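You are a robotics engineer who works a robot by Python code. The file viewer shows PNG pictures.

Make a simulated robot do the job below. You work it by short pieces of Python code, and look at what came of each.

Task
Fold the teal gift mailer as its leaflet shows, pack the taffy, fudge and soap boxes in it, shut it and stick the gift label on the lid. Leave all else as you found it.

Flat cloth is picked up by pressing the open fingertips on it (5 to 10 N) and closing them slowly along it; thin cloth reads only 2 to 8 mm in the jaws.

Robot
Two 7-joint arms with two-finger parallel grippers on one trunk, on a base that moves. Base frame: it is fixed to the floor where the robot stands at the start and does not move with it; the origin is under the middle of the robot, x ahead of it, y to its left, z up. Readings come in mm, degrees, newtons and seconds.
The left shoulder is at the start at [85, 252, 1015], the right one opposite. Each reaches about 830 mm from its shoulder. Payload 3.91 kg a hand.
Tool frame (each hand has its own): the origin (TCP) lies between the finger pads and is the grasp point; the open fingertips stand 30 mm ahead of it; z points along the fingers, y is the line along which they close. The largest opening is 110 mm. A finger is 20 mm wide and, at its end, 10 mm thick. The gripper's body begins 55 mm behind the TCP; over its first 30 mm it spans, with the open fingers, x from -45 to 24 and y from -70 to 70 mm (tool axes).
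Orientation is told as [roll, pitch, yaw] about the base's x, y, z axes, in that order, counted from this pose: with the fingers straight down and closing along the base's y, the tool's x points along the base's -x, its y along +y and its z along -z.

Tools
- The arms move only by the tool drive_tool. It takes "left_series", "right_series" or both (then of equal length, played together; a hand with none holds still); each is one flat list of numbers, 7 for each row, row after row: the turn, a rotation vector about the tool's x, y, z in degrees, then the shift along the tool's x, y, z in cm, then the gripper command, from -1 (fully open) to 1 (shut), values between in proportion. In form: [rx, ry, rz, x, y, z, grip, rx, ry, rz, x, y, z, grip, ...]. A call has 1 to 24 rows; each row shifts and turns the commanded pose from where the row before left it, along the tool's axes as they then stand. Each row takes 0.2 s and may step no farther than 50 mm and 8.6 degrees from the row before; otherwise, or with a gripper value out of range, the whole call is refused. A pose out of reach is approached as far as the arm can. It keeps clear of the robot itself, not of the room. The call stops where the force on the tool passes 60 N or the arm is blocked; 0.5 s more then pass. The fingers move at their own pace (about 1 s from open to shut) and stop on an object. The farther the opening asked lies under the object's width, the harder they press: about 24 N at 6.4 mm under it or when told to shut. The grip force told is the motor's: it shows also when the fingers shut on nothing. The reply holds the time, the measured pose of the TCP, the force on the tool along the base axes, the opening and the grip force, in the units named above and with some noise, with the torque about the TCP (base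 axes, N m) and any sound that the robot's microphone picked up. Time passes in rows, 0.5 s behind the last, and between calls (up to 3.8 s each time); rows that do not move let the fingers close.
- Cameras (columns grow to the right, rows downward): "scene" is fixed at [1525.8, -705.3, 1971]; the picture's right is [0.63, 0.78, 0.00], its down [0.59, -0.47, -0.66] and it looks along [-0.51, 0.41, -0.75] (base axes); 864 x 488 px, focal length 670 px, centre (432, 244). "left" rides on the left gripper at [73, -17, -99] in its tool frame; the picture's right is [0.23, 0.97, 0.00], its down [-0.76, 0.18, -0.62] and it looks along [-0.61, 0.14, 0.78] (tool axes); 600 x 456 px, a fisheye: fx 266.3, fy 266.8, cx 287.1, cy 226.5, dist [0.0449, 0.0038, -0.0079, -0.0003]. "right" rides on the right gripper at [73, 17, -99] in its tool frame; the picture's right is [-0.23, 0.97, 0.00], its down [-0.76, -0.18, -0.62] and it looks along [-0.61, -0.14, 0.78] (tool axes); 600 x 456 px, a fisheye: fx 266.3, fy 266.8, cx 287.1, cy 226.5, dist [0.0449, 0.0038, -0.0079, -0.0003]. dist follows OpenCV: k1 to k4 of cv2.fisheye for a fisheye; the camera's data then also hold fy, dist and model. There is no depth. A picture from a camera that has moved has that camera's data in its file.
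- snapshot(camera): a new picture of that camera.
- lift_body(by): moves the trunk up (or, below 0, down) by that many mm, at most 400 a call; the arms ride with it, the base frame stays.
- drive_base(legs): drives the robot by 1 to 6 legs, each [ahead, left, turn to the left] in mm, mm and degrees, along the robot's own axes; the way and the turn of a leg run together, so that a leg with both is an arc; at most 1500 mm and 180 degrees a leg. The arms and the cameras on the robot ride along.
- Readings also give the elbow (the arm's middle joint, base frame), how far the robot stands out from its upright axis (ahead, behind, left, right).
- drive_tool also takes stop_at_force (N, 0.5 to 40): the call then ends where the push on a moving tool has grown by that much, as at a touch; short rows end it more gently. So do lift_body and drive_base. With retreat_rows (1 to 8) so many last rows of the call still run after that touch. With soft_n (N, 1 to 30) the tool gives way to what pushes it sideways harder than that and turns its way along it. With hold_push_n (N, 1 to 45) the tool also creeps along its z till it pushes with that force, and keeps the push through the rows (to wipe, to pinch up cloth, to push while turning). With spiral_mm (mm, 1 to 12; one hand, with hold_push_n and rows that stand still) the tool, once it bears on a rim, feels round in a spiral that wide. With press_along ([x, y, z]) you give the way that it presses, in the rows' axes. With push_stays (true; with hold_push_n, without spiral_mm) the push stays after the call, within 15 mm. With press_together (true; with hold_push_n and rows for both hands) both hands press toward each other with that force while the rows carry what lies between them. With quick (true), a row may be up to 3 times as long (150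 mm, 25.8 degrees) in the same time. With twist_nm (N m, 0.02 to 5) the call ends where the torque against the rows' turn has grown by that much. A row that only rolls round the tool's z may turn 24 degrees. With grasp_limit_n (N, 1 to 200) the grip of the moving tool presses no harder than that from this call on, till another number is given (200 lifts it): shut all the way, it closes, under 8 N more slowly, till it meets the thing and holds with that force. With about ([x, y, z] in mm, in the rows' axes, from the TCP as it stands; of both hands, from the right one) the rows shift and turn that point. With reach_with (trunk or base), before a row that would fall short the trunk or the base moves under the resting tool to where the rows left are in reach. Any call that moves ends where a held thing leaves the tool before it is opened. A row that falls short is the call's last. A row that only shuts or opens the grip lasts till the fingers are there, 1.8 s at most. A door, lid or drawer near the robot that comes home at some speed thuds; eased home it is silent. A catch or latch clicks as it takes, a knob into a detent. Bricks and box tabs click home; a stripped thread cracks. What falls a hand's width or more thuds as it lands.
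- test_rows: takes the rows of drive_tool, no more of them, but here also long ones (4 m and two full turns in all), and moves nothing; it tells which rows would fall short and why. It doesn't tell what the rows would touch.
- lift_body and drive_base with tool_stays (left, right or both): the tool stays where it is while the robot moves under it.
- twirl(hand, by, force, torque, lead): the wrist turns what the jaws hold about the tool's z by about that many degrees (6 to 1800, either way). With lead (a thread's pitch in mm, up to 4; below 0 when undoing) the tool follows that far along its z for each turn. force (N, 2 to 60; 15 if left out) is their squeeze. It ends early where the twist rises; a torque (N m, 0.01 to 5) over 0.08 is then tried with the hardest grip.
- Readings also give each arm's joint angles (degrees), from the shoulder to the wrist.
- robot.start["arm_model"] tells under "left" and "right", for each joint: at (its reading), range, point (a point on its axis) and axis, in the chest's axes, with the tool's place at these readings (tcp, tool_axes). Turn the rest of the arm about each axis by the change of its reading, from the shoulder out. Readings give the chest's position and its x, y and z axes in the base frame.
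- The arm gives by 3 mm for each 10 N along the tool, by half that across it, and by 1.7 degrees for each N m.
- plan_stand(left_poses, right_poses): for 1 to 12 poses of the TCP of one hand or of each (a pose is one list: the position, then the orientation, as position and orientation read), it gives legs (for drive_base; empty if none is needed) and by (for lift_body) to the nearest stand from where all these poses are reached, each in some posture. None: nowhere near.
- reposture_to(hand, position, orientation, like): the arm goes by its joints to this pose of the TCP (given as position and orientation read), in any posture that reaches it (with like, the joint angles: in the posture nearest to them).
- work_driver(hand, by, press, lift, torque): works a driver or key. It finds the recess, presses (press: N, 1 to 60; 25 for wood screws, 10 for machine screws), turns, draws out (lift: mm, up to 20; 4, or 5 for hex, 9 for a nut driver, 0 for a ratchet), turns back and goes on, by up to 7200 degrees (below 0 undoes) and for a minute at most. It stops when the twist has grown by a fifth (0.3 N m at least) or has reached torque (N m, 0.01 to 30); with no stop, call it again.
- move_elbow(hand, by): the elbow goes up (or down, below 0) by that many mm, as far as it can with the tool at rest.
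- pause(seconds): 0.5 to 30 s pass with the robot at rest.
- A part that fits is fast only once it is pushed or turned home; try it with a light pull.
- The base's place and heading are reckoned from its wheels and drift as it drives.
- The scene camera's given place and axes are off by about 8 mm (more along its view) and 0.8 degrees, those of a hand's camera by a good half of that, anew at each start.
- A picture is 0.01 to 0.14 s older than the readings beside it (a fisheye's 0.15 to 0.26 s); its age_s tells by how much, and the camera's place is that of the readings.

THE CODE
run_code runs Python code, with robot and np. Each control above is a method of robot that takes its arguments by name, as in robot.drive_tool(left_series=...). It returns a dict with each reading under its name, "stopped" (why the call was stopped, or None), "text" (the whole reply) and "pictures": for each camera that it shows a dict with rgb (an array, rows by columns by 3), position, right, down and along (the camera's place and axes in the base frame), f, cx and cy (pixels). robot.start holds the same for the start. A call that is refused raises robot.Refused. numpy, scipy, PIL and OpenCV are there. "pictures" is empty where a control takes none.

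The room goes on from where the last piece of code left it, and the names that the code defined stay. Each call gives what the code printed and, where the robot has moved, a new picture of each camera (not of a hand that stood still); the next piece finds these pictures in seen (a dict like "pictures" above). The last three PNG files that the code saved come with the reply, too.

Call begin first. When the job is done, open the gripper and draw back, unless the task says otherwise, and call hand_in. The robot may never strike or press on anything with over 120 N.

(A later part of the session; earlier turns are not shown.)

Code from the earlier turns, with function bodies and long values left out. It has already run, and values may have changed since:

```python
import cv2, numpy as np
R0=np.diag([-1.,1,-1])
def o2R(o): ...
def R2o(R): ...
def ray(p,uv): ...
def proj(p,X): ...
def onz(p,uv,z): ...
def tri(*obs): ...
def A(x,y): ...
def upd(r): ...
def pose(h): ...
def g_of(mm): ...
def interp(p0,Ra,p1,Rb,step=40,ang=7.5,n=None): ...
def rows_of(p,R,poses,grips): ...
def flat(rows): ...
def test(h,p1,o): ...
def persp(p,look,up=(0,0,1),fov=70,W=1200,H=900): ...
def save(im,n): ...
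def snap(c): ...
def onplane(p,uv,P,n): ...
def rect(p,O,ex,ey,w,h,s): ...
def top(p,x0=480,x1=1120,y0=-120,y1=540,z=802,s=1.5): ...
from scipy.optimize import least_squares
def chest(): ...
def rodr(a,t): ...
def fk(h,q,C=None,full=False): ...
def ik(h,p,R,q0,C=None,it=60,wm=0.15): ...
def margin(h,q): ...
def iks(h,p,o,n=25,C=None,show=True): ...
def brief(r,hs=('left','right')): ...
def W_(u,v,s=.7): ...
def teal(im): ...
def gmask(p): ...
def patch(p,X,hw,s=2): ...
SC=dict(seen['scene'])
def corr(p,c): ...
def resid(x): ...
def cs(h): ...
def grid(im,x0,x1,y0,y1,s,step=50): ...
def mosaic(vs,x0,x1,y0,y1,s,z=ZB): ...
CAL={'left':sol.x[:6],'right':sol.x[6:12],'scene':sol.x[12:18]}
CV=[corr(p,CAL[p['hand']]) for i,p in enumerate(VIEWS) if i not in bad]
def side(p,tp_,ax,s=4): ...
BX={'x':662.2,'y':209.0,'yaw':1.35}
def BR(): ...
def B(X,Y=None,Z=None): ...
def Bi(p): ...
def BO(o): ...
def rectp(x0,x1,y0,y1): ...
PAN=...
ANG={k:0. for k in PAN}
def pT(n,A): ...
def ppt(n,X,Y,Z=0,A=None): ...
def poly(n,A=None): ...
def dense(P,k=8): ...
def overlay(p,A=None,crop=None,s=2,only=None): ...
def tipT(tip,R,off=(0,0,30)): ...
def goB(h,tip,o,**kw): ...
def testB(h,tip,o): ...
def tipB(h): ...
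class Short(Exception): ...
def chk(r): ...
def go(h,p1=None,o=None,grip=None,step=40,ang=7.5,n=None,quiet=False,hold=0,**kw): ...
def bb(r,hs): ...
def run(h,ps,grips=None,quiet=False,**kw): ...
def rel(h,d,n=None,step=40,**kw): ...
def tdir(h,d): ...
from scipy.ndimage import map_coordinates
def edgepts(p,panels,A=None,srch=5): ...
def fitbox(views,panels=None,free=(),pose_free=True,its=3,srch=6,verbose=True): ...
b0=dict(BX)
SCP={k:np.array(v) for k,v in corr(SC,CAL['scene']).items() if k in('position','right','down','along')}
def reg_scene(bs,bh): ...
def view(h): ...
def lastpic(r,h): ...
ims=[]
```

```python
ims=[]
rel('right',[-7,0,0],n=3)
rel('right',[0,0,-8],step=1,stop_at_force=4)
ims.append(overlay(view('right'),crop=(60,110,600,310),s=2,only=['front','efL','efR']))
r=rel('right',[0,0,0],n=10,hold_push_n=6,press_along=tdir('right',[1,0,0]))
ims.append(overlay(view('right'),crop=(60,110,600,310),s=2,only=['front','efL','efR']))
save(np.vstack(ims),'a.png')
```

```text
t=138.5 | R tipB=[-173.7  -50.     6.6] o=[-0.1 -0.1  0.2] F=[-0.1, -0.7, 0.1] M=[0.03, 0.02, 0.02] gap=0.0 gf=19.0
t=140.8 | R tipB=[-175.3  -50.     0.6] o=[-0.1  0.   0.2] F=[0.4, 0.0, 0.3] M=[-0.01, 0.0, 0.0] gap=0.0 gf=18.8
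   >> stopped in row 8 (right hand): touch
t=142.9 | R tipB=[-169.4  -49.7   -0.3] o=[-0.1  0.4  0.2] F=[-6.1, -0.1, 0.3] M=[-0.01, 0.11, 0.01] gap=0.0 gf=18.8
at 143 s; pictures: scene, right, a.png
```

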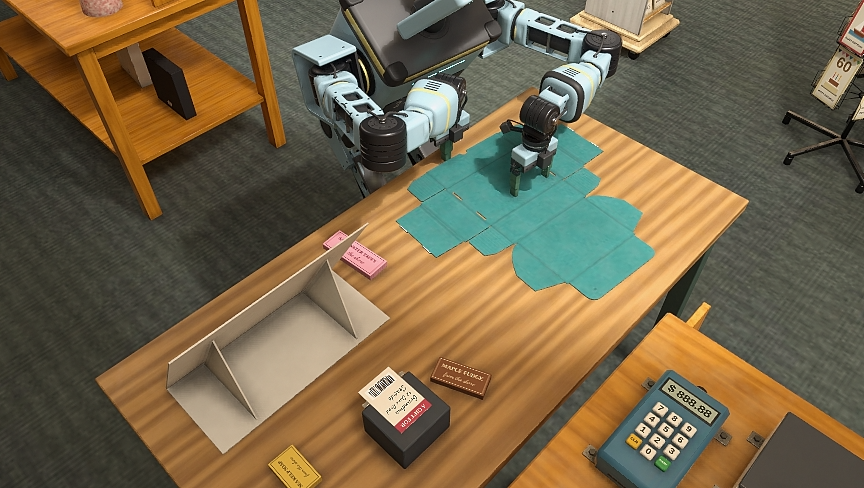

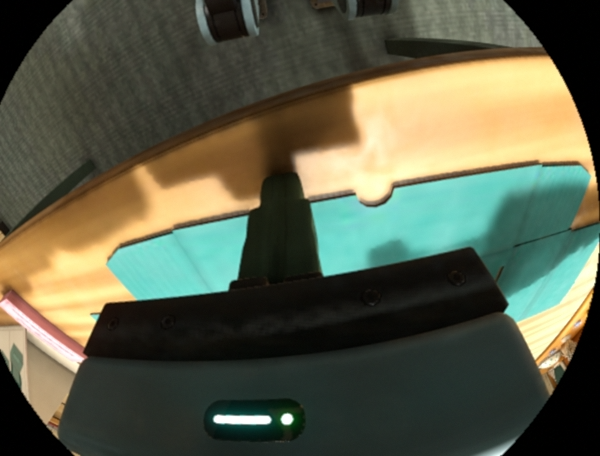

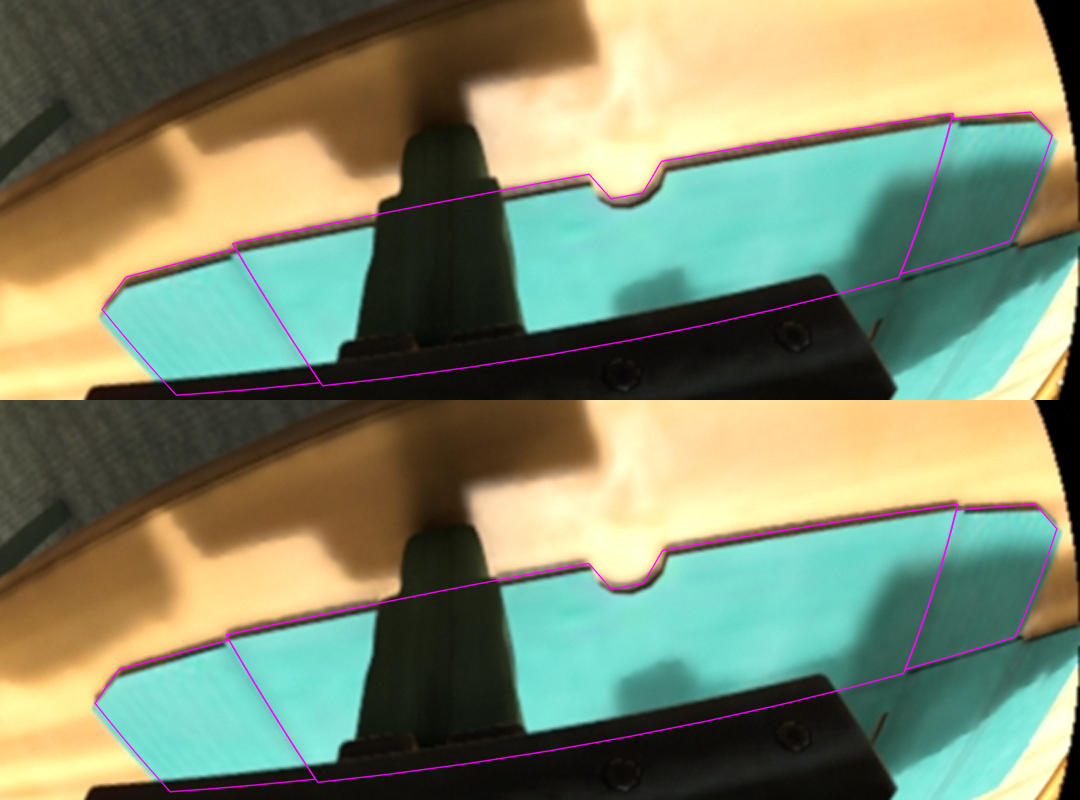

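```python
p0,R=pose('right')
ps=[(p0+BR()@np.array([z*z/160,0,z]),R) for z in np.linspace(1.5,12,8)]
r=run('right',ps,hold_push_n=6,press_along=tdir('right',[1,0,0])); bb(r,('left',))
save(overlay(view('right'),crop=(60,110,600,310),s=2,only=['front','efL','efR']),'a.png')
```

```text
t=144.9 | R tipB=[-165.3  -48.6   11.8] o=[-0.1  0.1 -0. ] F=[0.4, -0.6, 0.3] M=[-0.02, 0.0, -0.01] gap=0.0 gf=18.7
t=144.9 | L tipB=[43.1 45.8  2.9] o=[ 0.  -0.4 -0.4] F=[3.5, 1.4, 14.2] M=[0.09, 0.03, 0.08] gap=99.6 gf=0.1
at 145 s; pictures: scene, right, a.png
```

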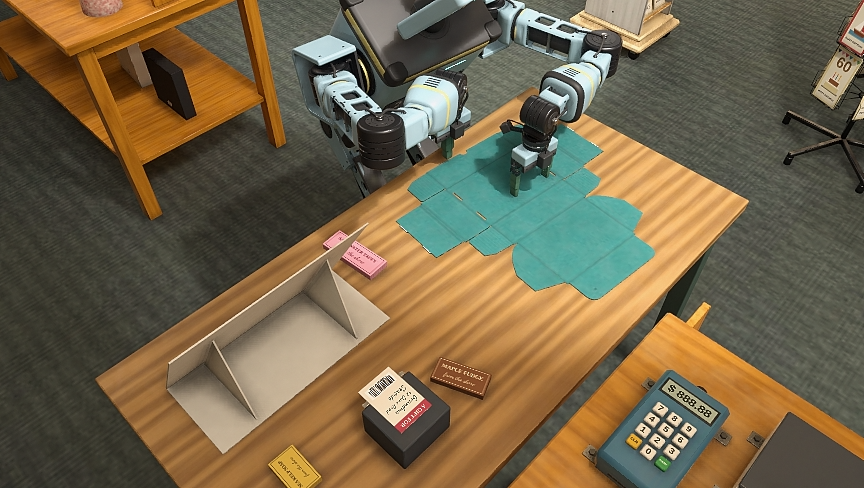

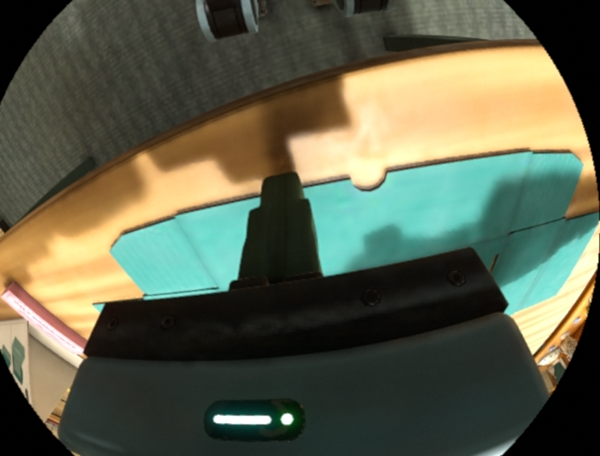

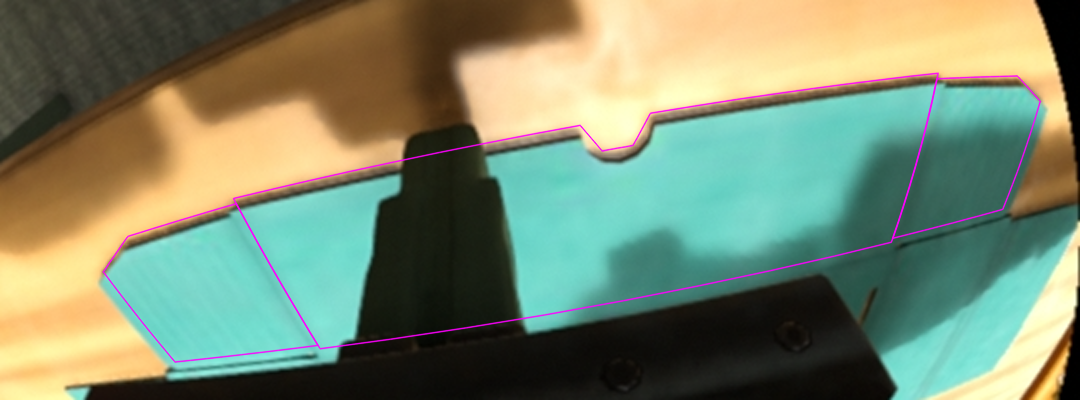

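```python
def goF(h,pt,o,off,**kw):
    R=BO(o) if np.ndim(o)==1 else BR()@o; return go(h,tipT(B(pt),R,off),R,**kw)
def ptB(h,off): p,R=pose(h); return Bi(p+R@np.array(off,float))
def Rb(*seq):
    # base-of-box frame rotations applied in order to the fingers-down pose
    R=R0.copy()
    for ax,a in seq: R=rodr({'x':[1,0,0],'y':[0,1,0],'z':[0,0,1]}[ax],np.radians(a))@R
    return R
goB('right',[-150,-75,35],[0,0,0])
Rr=Rb(('z',90),('y',-4))
print(Rr.round(2))
goF('right',[-172,-70,30],Rr,(0,55,30),grip=110)
goF('right',[-170,-70,6],Rr,(0,55,30),step=6)
rel('right',[0,0,-9],step=1,stop_at_force=4); print(ptB('right',(0,55,30)),ptB('right',(0,-55,30)))
r=rel('right',[0,0,0],n=12,hold_push_n=5,press_along=tdir('right',[1,0,0])); print(ptB('right',(0,55,30)))
```

```text
t=145.6 | R tipB=[-149.3  -74.6   35.1] o=[0.  0.  0.2] F=[0.3, 0.8, 0.5] M=[0.01, 0.02, 0.0] gap=0.0 gf=18.1
[[-0.  -1.   0.1]
 [-1.   0.   0. ]
 [-0.  -0.1 -1. ]]
t=148.5 | R tipB=[-117.1  -73.    33.9] o=[-3.9  0.  89.9] F=[0.2, 0.9, -0.5] M=[0.0, -0.01, 0.04] gap=110.2 gf=0.0
t=149.8 | R tipB=[-114.3  -69.7   10.9] o=[-3.8  0.  89.9] F=[0.2, 0.2, 0.6] M=[0.01, 0.0, -0.01] gap=110.2 gf=0.1
t=152.0 | R tipB=[-117.1  -69.1    5. ] o=[-3.8  0.  89.8] F=[-0.6, 0.1, 0.7] M=[0.0, -0.02, 0.0] gap=110.2 gf=0.1
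   >> stopped in row 8 (right hand): touch
[-172.   -68.9    1.3] [-62.2 -69.3   8.6]
t=154.6 | R tipB=[-104.9  -67.9    4.1] o=[-3.6 -0.1 89.9] F=[-4.7, -0.6, -1.3] M=[-0.01, 0.1, 0.0] gap=110.2 gf=0.0
[-159.8  -67.8    0.6]
at 155 s; pictures: scene, right
```

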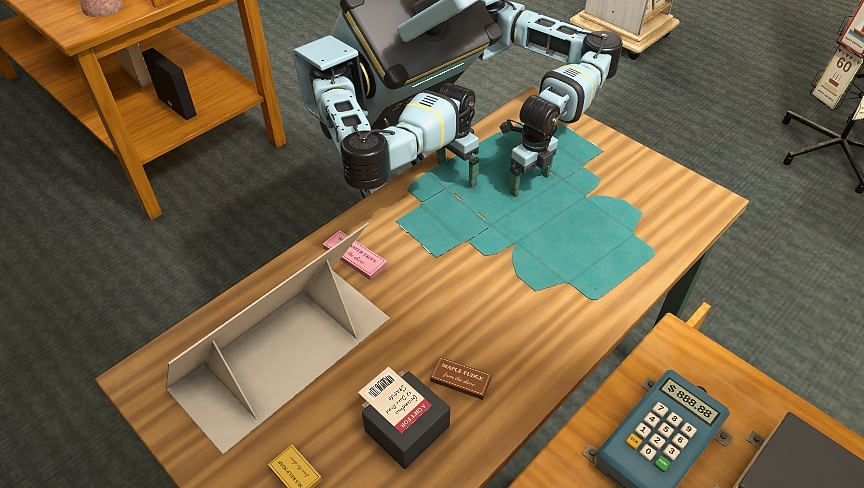

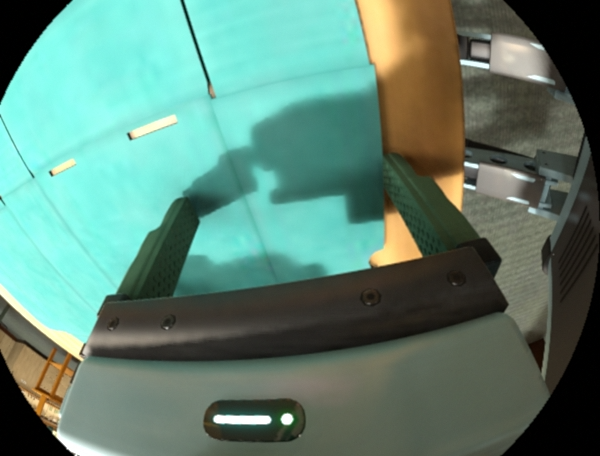

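```python
p0,R=pose('right')
ps=[(p0+BR()@np.array([z*z/160,0,z]),R) for z in np.linspace(1.5,12,8)]
r=run('right',ps,hold_push_n=5,press_along=tdir('right',[1,0,0])); bb(r,('left',)); print(ptB('right',(0,55,30)))
r=upd(robot.pause(seconds=.5)); bb(r,('right',))
```

```text
t=156.5 | R tipB=[-102.9  -69.4   15.5] o=[-3.7  0.1 90. ] F=[-5.2, -1.7, -2.3] M=[-0.05, 0.06, 0.07] gap=110.2 gf=0.0
t=156.5 | L tipB=[43.1 45.7  2.9] o=[ 0.  -0.4 -0.4] F=[4.5, 2.5, 14.1] M=[0.13, -0.04, 0.08] gap=99.7 gf=0.0
[-157.8  -69.3   11.9]
t=157.0 | R tipB=[-102.9  -69.4   15.6] o=[-3.7  0.1 90. ] F=[-4.5, -1.9, -1.4] M=[-0.05, 0.01, 0.06] gap=110.2 gf=0.1
at 157 s; pictures: scene, right
```

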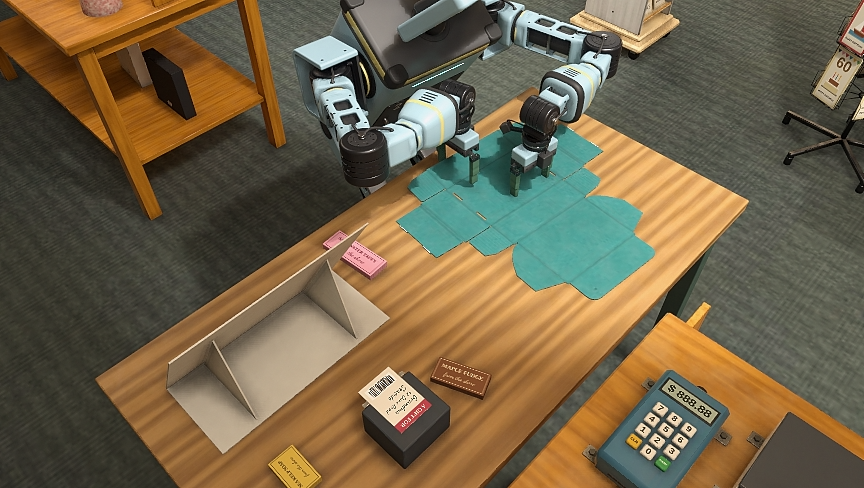

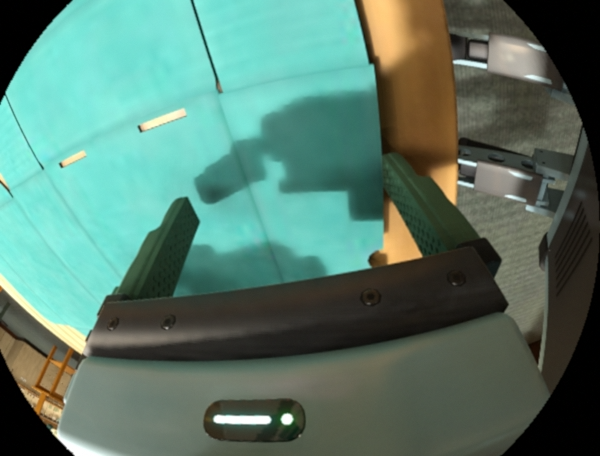

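```python
def arcrel(h,a0,a1,rad,dirx,n):
    p0,R=pose(h); u=np.array(dirx,float)
    f=lambda a: -u*rad*np.cos(np.radians(a))+np.array([0,0,rad*np.sin(np.radians(a))])
    return [(p0+BR()@(f(a)-f(a0)),R) for a in np.linspace(a0,a1,n+1)[1:]]
r=run('right',arcrel('right',10,30,79,[1,0,0],10),hold_push_n=4,press_along=tdir('right',[1,0,0])); print(ptB('right',(0,55,30)))
if r['right_contact_force'][0]<-1.5:
    r=run('right',arcrel('right',30,48,79,[1,0,0],10),hold_push_n=3,press_along=tdir('right',[1,0,0])); print(ptB('right',(0,55,30)))
r=upd(robot.pause(seconds=1)); bb(r,('right','left'))
s=view('scene'); fitbox([s],panels=[k for k in PAN if k not in('front','efL','efR')])
ANG['front']=48; save(overlay(s,crop=(370,90,690,320),s=4),'a.png')
```

```text
t=159.4 | R tipB=[-85.7 -69.1  41.7] o=[-4.  -0.1 90. ] F=[-0.4, -0.7, -0.3] M=[-0.02, -0.03, 0.01] gap=110.2 gf=0.1
[-140.6  -69.1   37.8]
t=160.4 | R tipB=[-85.9 -69.   41.5] o=[-4.  -0.2 90. ] F=[0.5, 0.8, 0.7] M=[0.0, 0.02, 0.03] gap=110.2 gf=0.0 | L tipB=[43.1 45.6  2.9] o=[ 0.  -0.4 -0.3] F=[3.4, 1.8, 13.4] M=[0.1, -0.01, 0.1] gap=99.6 gf=0.1
fit {'x': 664.23, 'y': 209.06, 'yaw': 1.87} {} n [191] med 0.15
at 160 s; pictures: scene, right, a.png
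```

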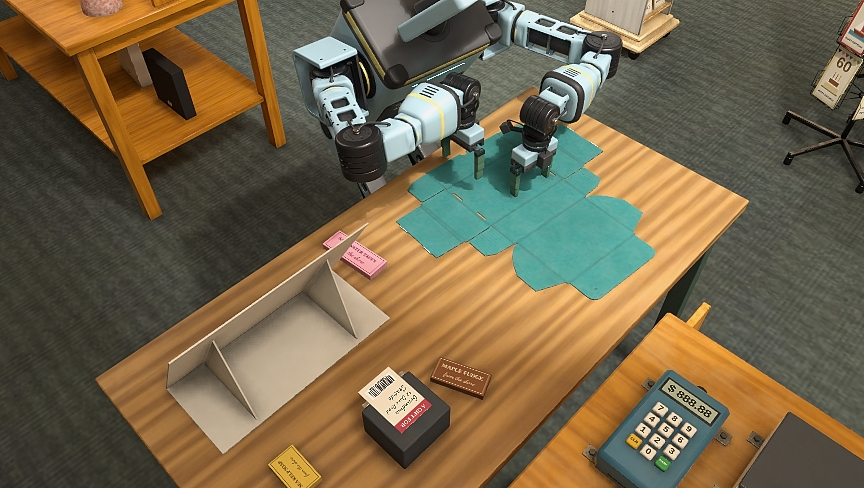

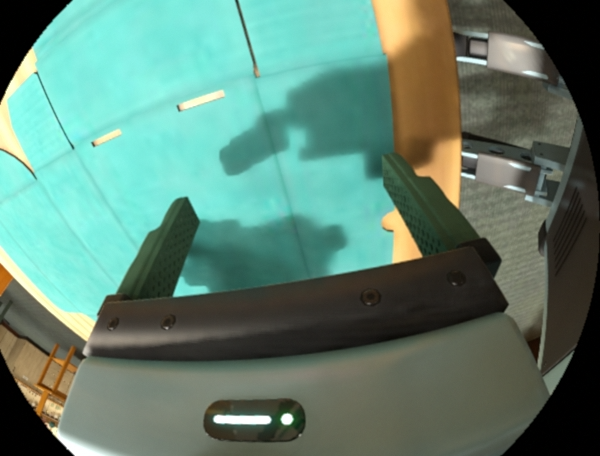

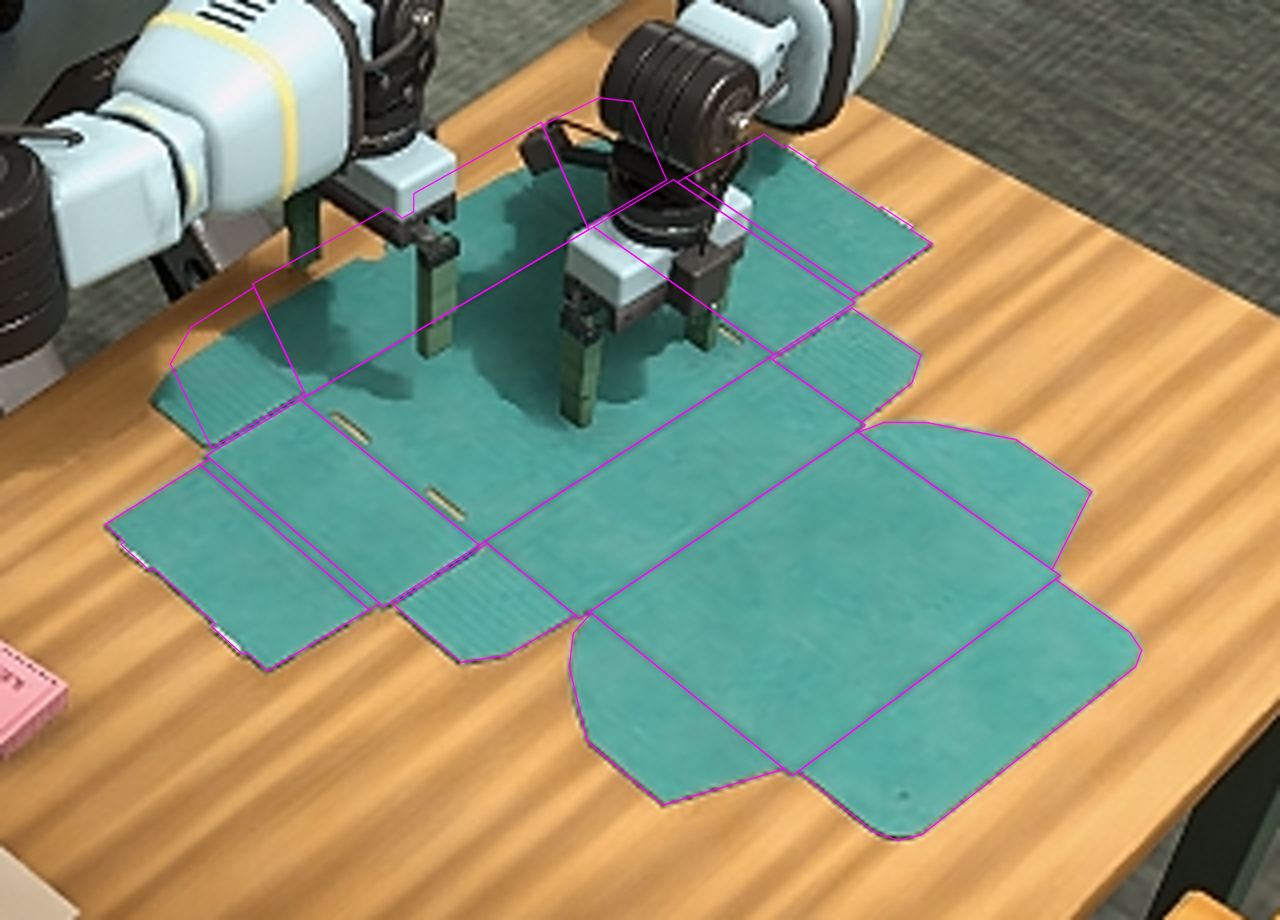

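```python
def holddown(h,pt,o,grip,f=30,zhi=25):
    goB(h,[pt[0],pt[1],zhi],o,grip=grip,quiet=True,hold=1)
    goB(h,[pt[0],pt[1],7],o,step=10,quiet=True)
    rel(h,[0,0,-10],step=1.5,stop_at_force=3,quiet=True)
    return rel(h,[0,0,0],n=8,hold_push_n=f,push_stays=True,press_along=tdir(h,[0,0,-1]))
ANG['front']=2
rel('left',[0,0,20],step=10)
holddown('left',[45,68],[0,0,0],95,f=33)
Rr=Rb(('z',90),('y',-5)); off=(0,40,30)
goF('right',[-170,-57,35],Rr,off,grip=80,hold=1)
goF('right',[-168,-57,6],Rr,off,step=8)
rel('right',[0,0,-9],step=1,stop_at_force=4); print(ptB('right',off))
r=rel('right',[0,0,0],n=10,hold_push_n=9,press_along=tdir('right',[1,0,0])); print(ptB('right',off))
if r['right_contact_force'][0]<-5:
    r=run('right',arcrel('right',1,24,79,[1,0,0],10),hold_push_n=9,press_along=tdir('right',[1,0,0])); print(ptB('right',off))
bb(r,('left',))
```

```text
t=161.2 | L tipB=[41.9 45.7 15.6] o=[-0.  -0.4 -0.6] F=[-0.1, -0.3, -0.8] M=[0.01, -0.02, -0.01] gap=99.6 gf=0.0
t=165.9 | L tipB=[45.1 68.6  2.6] o=[ 0.  -0.3  0. ] F=[-2.6, 4.7, 31.6] M=[0.21, 0.21, -0.02] gap=95.0 gf=0.0
t=167.4 | R tipB=[-128.2  -55.2   37.4] o=[-4.9 -0.2 89.7] F=[0.1, -0.3, 0.0] M=[-0.02, 0.02, -0.01] gap=80.0 gf=0.1
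t=168.7 | R tipB=[-128.7  -57.7   11.3] o=[-5.  -0.3 90.1] F=[-0.1, -1.0, -0.1] M=[0.0, 0.04, 0.04] gap=80.0 gf=0.1
t=170.9 | R tipB=[-128.8  -58.2    4.3] o=[-4.9 -0.2 90.1] F=[0.0, -1.5, 0.7] M=[0.0, 0.03, 0.04] gap=79.9 gf=0.1
   >> stopped in row 9 (right hand): touch
[-168.7  -58.3    0.9]
t=173.0 | R tipB=[-118.5  -57.3    4.3] o=[-4.6  0.1 90.2] F=[-7.2, -0.5, -0.5] M=[0.0, 0.23, 0.01] gap=81.6 gf=3.4
[-158.3  -57.5    1.1]
t=175.5 | R tipB=[-95.2 -59.1  34.5] o=[-5.3  0.1 90.1] F=[-0.5, -0.2, -1.0] M=[0.01, -0.02, 0.0] gap=80.0 gf=0.1
[-135.1  -59.2   30.8]
t=175.5 | L tipB=[45.5 68.5  2.6] o=[ 0.1 -0.4  0.2] F=[-2.7, 3.1, 32.2] M=[0.18, 0.12, 0.14] gap=94.9 gf=0.1
at 176 s; pictures: scene, right, left
```

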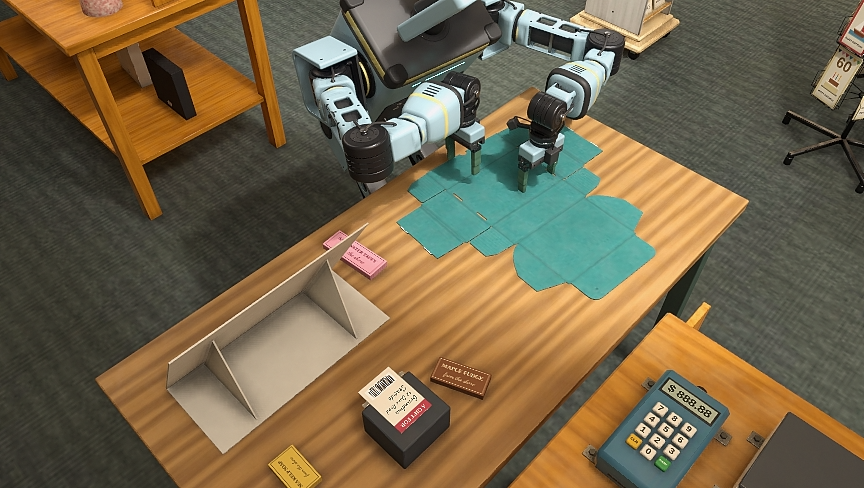

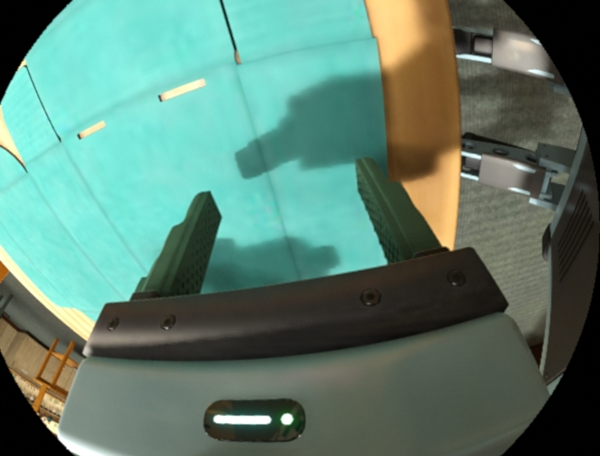

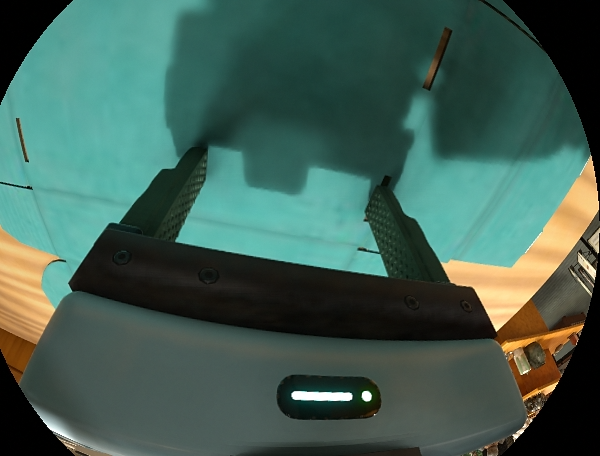

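```python
def liftroll(h,u,rad,off,roll,z0=8,z1=12,n0=4,n1=5):
    # u: push direction (box frame); roll: signed degrees about u; off: pivot in tool axes
    p0,R=pose(h); P=p0+R@np.array(off,float); u=BR()@np.array(u,float); ps=[]
    for z,a in [(z,0) for z in np.linspace(0,z0,n0+1)[1:]]+list(zip(np.linspace(z0,z1,n1+1)[1:],np.linspace(0,roll,n1+1)[1:])):
        Q=rodr(u,np.radians(a))@R; ps.append((P+u*(rad-np.sqrt(rad*rad-z*z))+[0,0,z]-Q@np.array(off,float),Q))
    return ps
Rr=Rb(('z',90),('y',-2.7)); off=(0,55,30)
goF('right',[-170,-57,30],Rr,off,grip=110,hold=1)
goF('right',[-167,-57,6],Rr,off,step=8)
rel('right',[0,0,-9],step=1,stop_at_force=4); print(ptB('right',off))
r=rel('right',[0,0,0],n=10,hold_push_n=5,press_along=tdir('right',[1,0,0])); print(ptB('right',off))
if r['right_contact_force'][0]<-3:
    ps=liftroll('right',[1,0,0],79,(-6,55,30),30)
    print(R2o(ps[-1][1]),ps[-1][1][:,2])
    r=run('right',ps,hold_push_n=5,press_along=tdir('right',[1,0,0])); print(ptB('right',(10,55,30)),ptB('right',(-10,55,30)))
```

```text
t=176.4 | R tipB=[-114.1  -56.    33.3] o=[-2.5  0.2 90.1] F=[0.5, 0.2, 0.4] M=[0.03, 0.02, -0.01] gap=110.2 gf=0.0
t=177.5 | R tipB=[-112.5  -56.7    7.6] o=[-2.5  0.  90.1] F=[-0.7, 0.5, 0.0] M=[-0.01, 0.01, 0.02] gap=110.2 gf=0.2
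t=179.6 | R tipB=[-112.3  -56.9    2.2] o=[-2.5  0.  90.1] F=[0.4, -0.4, 0.6] M=[-0.02, 0.05, 0.05] gap=110.1 gf=0.1
   >> stopped in row 8 (right hand): touch
[-167.3  -57.    -0.2]
t=181.8 | R tipB=[-103.2  -57.6    2.6] o=[-2.3  0.  90.2] F=[-1.5, 0.0, 0.9] M=[0.0, 0.11, -0.05] gap=110.2 gf=0.1
[-158.1  -57.8    0.4]
at 182 s; pictures: scene, right
```

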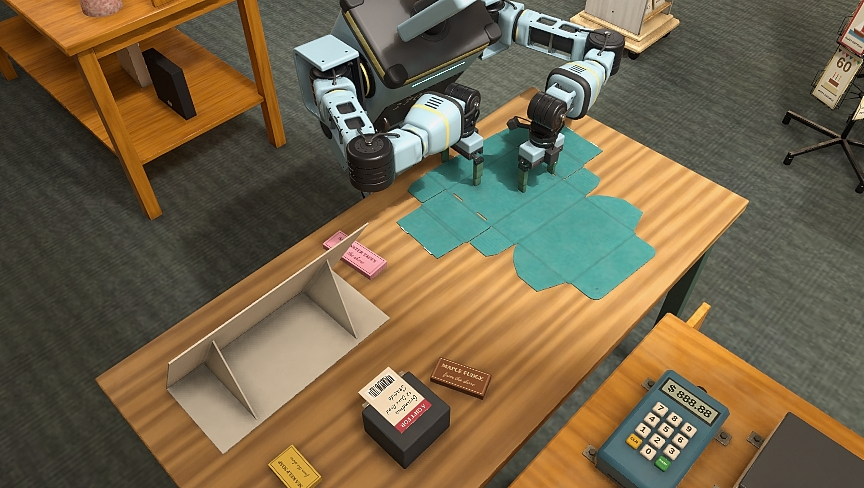

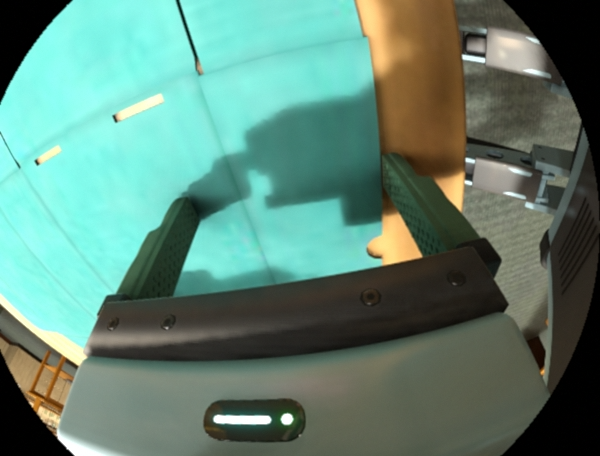

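```python
r=rel('right',[0,0,0],n=5,hold_push_n=5,press_along=tdir('right',[1,0,0])); print(ptB('right',off))
if r['right_contact_force'][0]<-3:
    ps=liftroll('right',[1,0,0],79,(-6,55,30),30)
    print(R2o(ps[-1][1]),ps[-1][1][:,2])
    r=run('right',ps,hold_push_n=5,press_along=tdir('right',[1,0,0])); print(ptB('right',(10,55,30)),ptB('right',(-10,55,30)))
```

```text
t=183.0 | R tipB=[-102.8  -57.7    2.4] o=[-2.2  0.1 90. ] F=[-5.5, 0.8, 0.7] M=[-0.01, 0.17, -0.08] gap=110.2 gf=0.1
[-157.8  -57.8    0.3]
[ -2.2 -29.9  91.9] [ 0.   0.5 -0.9]
t=185.2 | R tipB=[-100.4  -57.7   11.4] o=[ -2.3 -30.1  90.2] F=[-3.3, -0.8, -0.7] M=[-0.05, 0.07, 0.09] gap=110.2 gf=0.0
[-155.3  -65.5    4.4] [-155.4  -48.2   14.5]
at 185 s; pictures: scene, right
```

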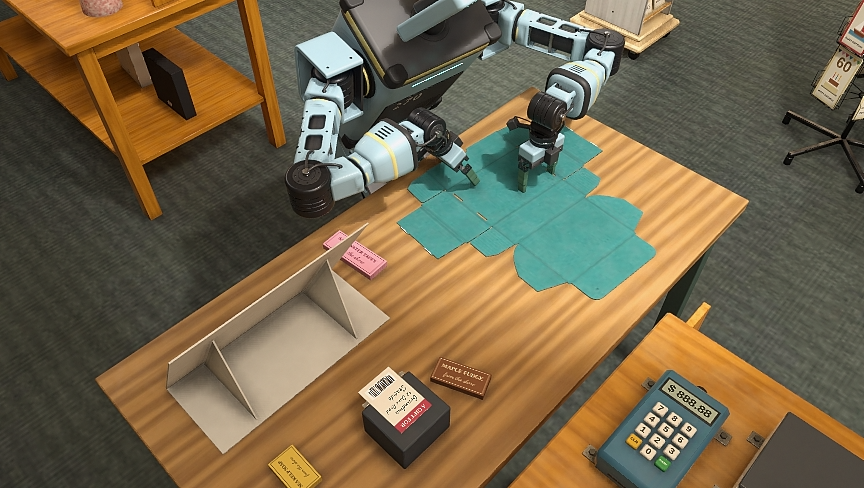

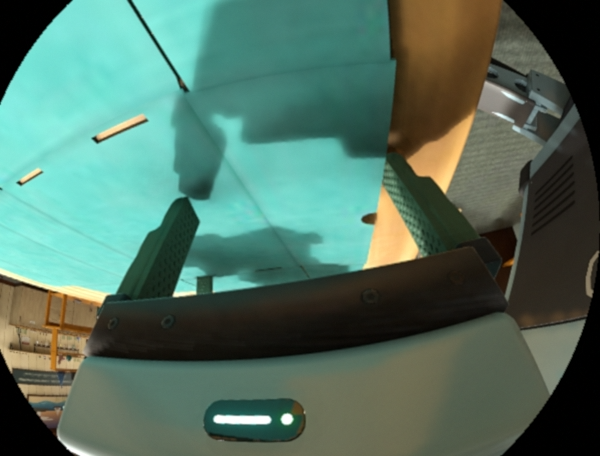

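```python
r=run('right',arcrel('right',9,28,79,[1,0,0],8),hold_push_n=6,press_along=tdir('right',[1,0,0])); print(ptB('right',(10,55,30)))
if r['right_contact_force'][0]<-2.5:
    r=run('right',arcrel('right',28,48,79,[1,0,0],8),hold_push_n=6,press_along=tdir('right',[1,0,0])); print(ptB('right',(10,55,30)))
r=upd(robot.pause(seconds=1)); bb(r,('right','left'))
s=view('scene'); fitbox([s],panels=[k for k in PAN if k not in('front','efL','efR')])
ANG['front']=48; save(overlay(s,crop=(370,90,690,320),s=4),'a.png')
```

```text
t=187.2 | R tipB=[-95.5 -57.9  34.7] o=[ -2.5 -29.9  90.3] F=[-4.2, 0.4, -2.8] M=[-0.02, -0.06, 0.06] gap=110.2 gf=0.0
[-150.4  -65.7   27.7]
t=189.2 | R tipB=[-83.8 -58.   57.4] o=[ -2.2 -29.9  90.2] F=[-4.6, -1.6, -1.1] M=[-0.03, 0.06, 0.1] gap=110.2 gf=0.1
[-138.7  -65.8   50.6]
t=190.2 | R tipB=[-83.7 -58.   57.5] o=[ -2.2 -29.9  90.2] F=[-4.9, -0.9, -1.1] M=[-0.07, 0.1, 0.09] gap=110.2 gf=0.1 | L tipB=[43.9 67.3  3.4] o=[ 0.  -0.3  0.5] F=[0.8, 2.6, 31.4] M=[0.17, 0.15, 0.29] gap=94.9 gf=0.1
fit {'x': 665.84, 'y': 208.27, 'yaw': 2.58} {} n [188] med 0.13
at 190 s; pictures: scene, right, a.png
```

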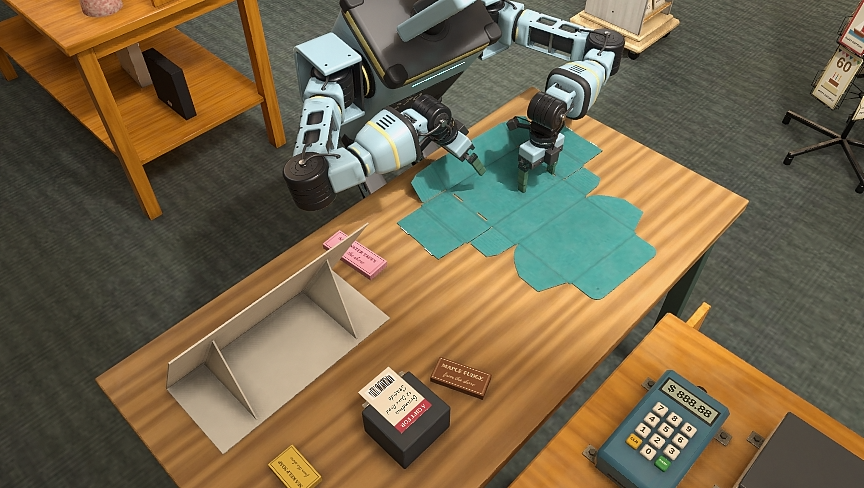

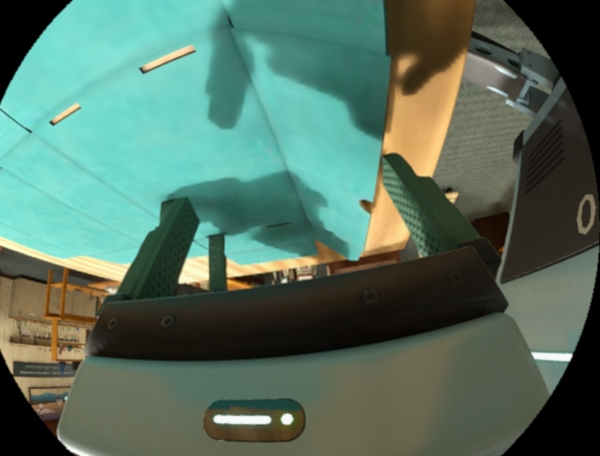

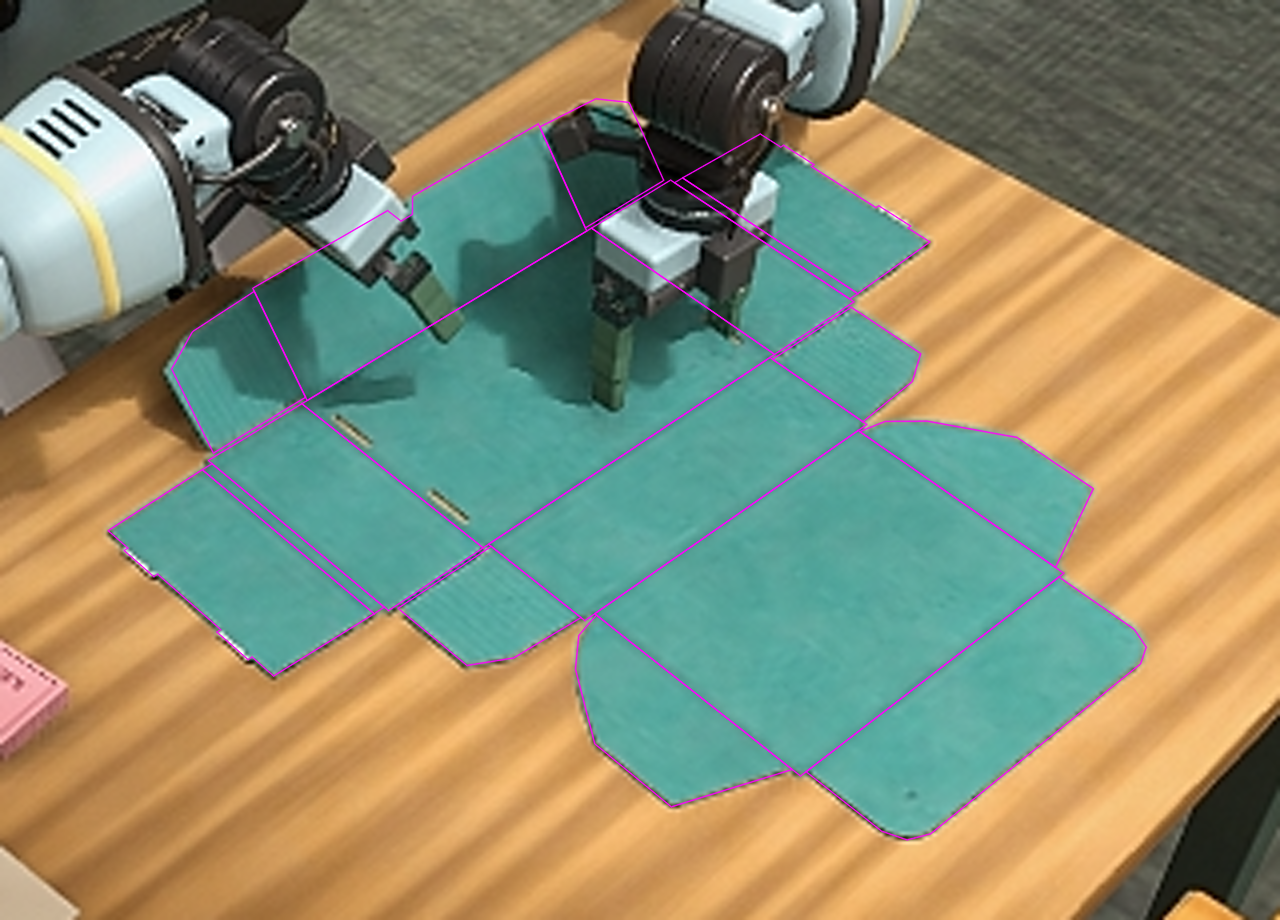

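```python
off=(10,55,30)
c0=ptB('right',off); print(c0); R=pose('right')[1]
def front_path(a):
    ar=np.radians(a)
    if a<=90:
        d=np.interp(a,[46,60,90],[6,7,15]); return np.array([-82.2-79*np.cos(ar)-1.2*np.sin(ar),c0[1],1.5+79*np.sin(ar)-d])
    rho=64; return np.array([-82.2-rho*np.cos(ar)-1.2*np.sin(ar),c0[1],1.5+rho*np.sin(ar)])
print(front_path(46))
r=run('right',[(tipT(B(front_path(a)),R,off),R) for a in np.arange(50,91,4)])
r=run('right',[(tipT(B(front_path(a)),R,off),R) for a in list(np.arange(93,113,3))+[112]*3])
r=run('right',[(tipT(B(front_path(a)),R,off),R) for a in [108,104,100,96,92,88,84,80,76,72,72]])
s=view('scene'); p=view('right')
fitbox([s],panels=[k for k in PAN if k not in('front','efL','efR')])
ANG['front']=90; save(overlay(s,crop=(370,90,690,320),s=4),'a.png'); save(overlay(p,only=['front','efL','efR','base']),'b.png')
```

```text
[-141.   -63.2   50.7]
[-137.9  -63.2   52.3]
t=192.8 | R tipB=[-28.8 -55.2  73.2] o=[ -2.2 -30.3  89.6] F=[-2.7, -0.2, 2.1] M=[0.06, 0.18, 0.11] gap=110.2 gf=0.0
t=194.9 | R tipB=[ -4.8 -56.1  68.7] o=[ -2.4 -30.   89.1] F=[-4.0, 0.1, 1.6] M=[0.02, 0.16, -0.01] gap=110.2 gf=0.1
t=197.3 | R tipB=[-50.9 -58.1  72.6] o=[ -2.7 -29.8  89.7] F=[-0.3, -0.5, 0.5] M=[0.02, -0.01, -0.02] gap=110.2 gf=0.1
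fit {'x': 665.86, 'y': 208.22, 'yaw': 2.58} {} n [188] med 0.13
at 197 s; pictures: scene, right, a.png, b.png
```

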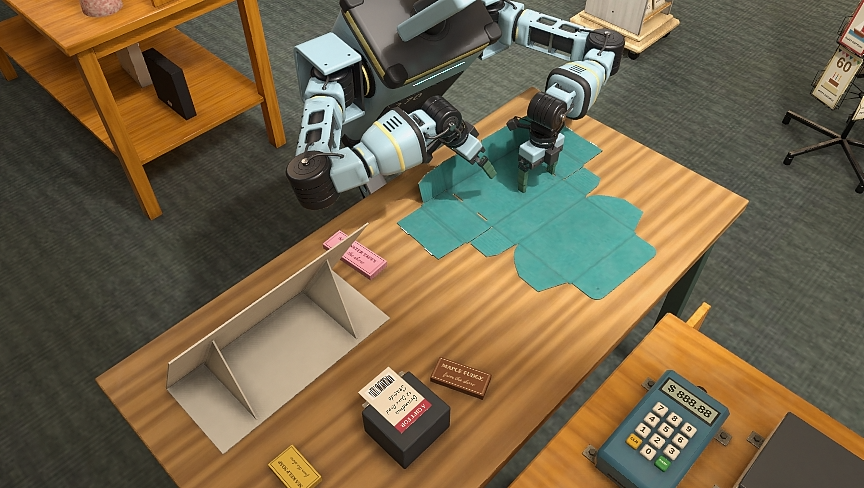

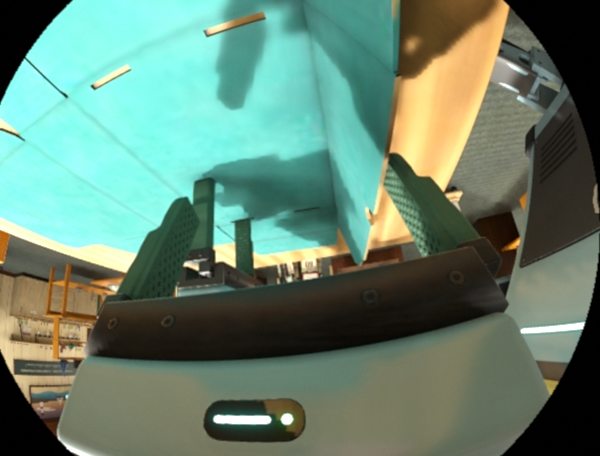

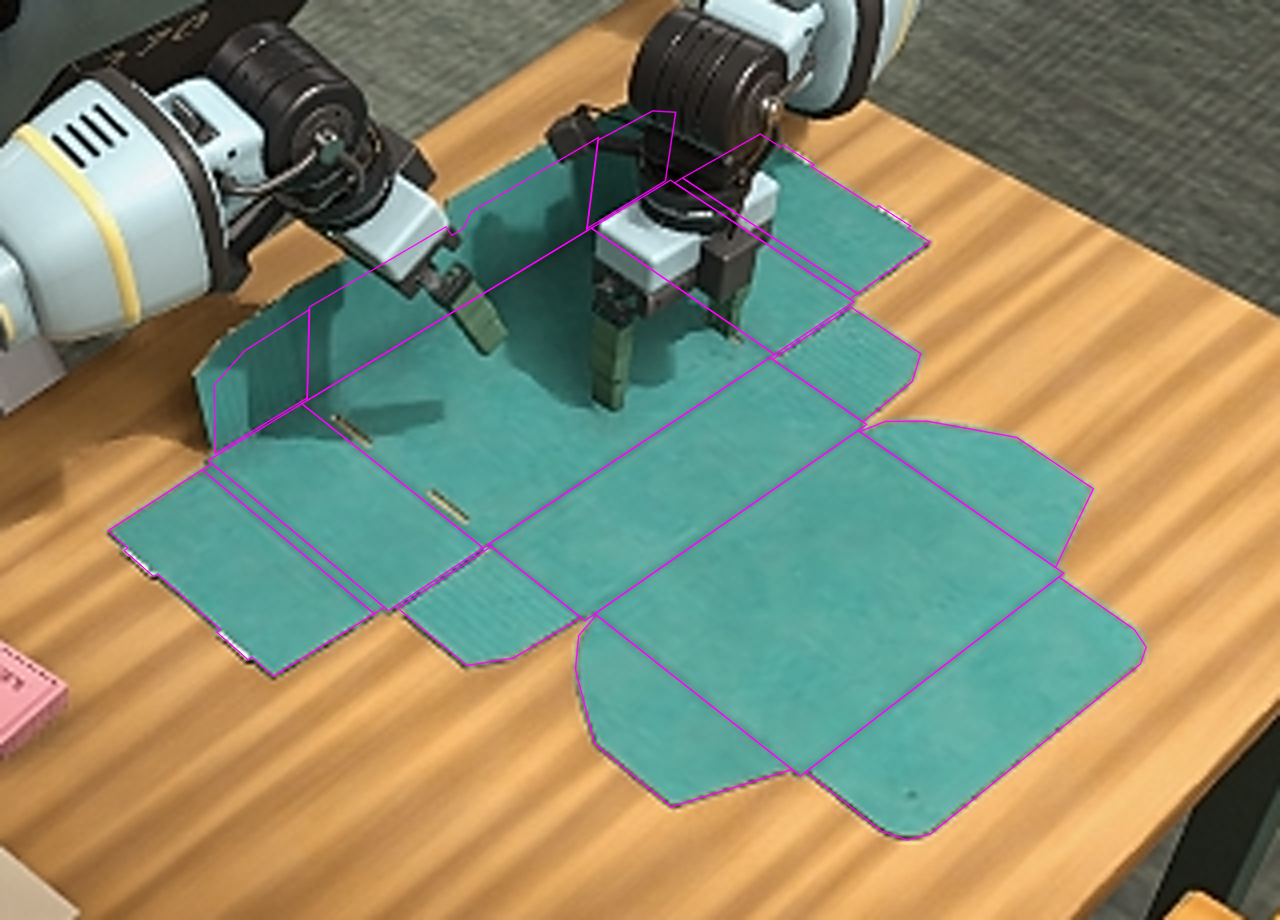

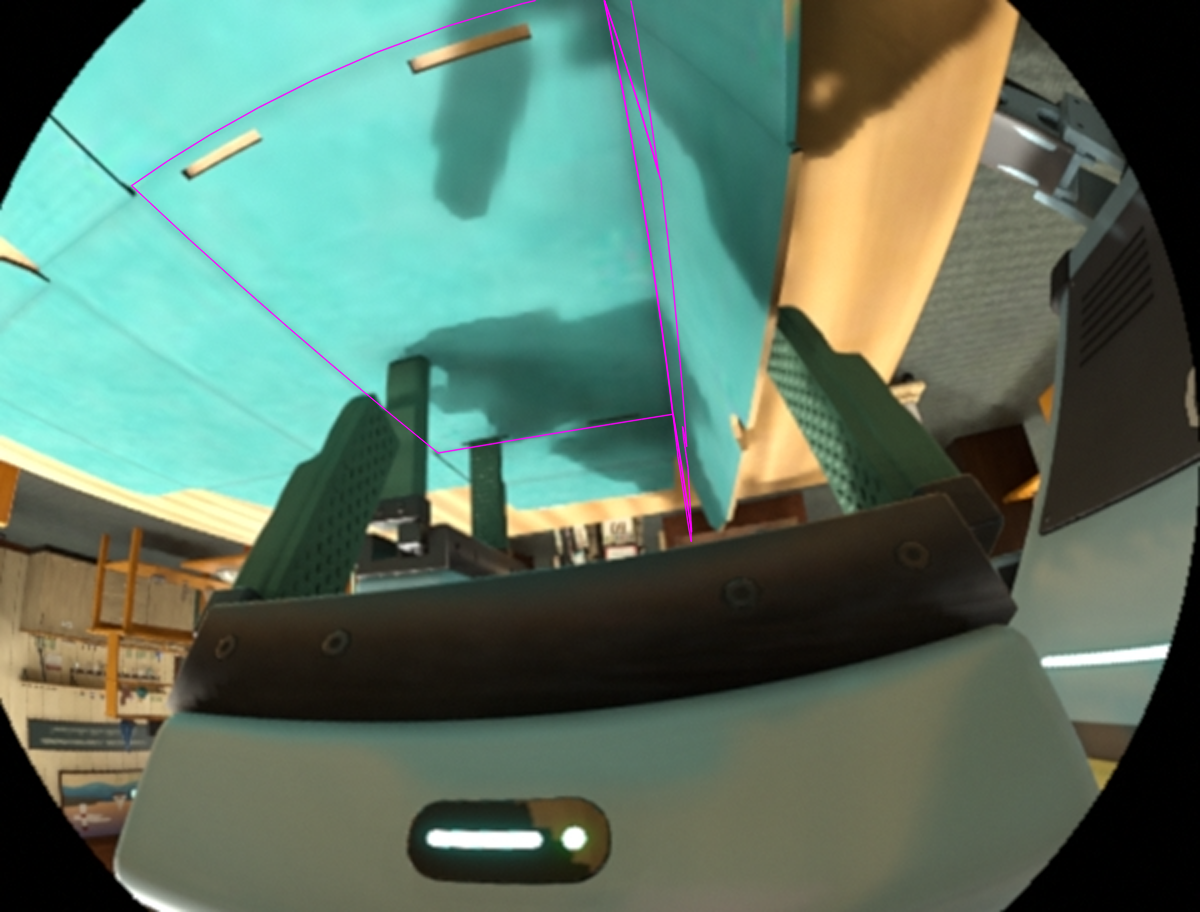

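```python
r=run('right',[(tipT(B(front_path(a)+[0,0,-4]),R,off),R) for a in [68,64,60,58,58,58]])
def measure(names,views,base=True,srch=8):
    fitbox(views,panels=names,free=names[:1],pose_free=False,srch=srch)
for k in range(2):
    ANG['front']=68
    measure(['front','efL','efR'],[view('scene')]); measure(['front','efL','efR'],[view('right')],srch=12)
    robot.pause(seconds=5)
save(overlay(view('right'),only=['front','efL','efR','base']),'b.png')
```

```text
t=198.6 | R tipB=[-71.2 -56.6  63.2] o=[ -2.  -29.7  89.4] F=[-0.5, -0.2, -0.2] M=[0.02, -0.02, 0.05] gap=110.2 gf=0.0
fit {'x': 665.86, 'y': 208.22, 'yaw': 2.58} {'front': 73.8} n [25] med 0.1
fit {'x': 665.86, 'y': 208.22, 'yaw': 2.58} {'front': 72.8} n [29] med 0.37
fit {'x': 665.86, 'y': 208.22, 'yaw': 2.58} {'front': 73.8} n [25] med 0.08
fit {'x': 665.86, 'y': 208.22, 'yaw': 2.58} {'front': 72.8} n [29] med 0.38
at 209 s; pictures: scene, right, b.png
```

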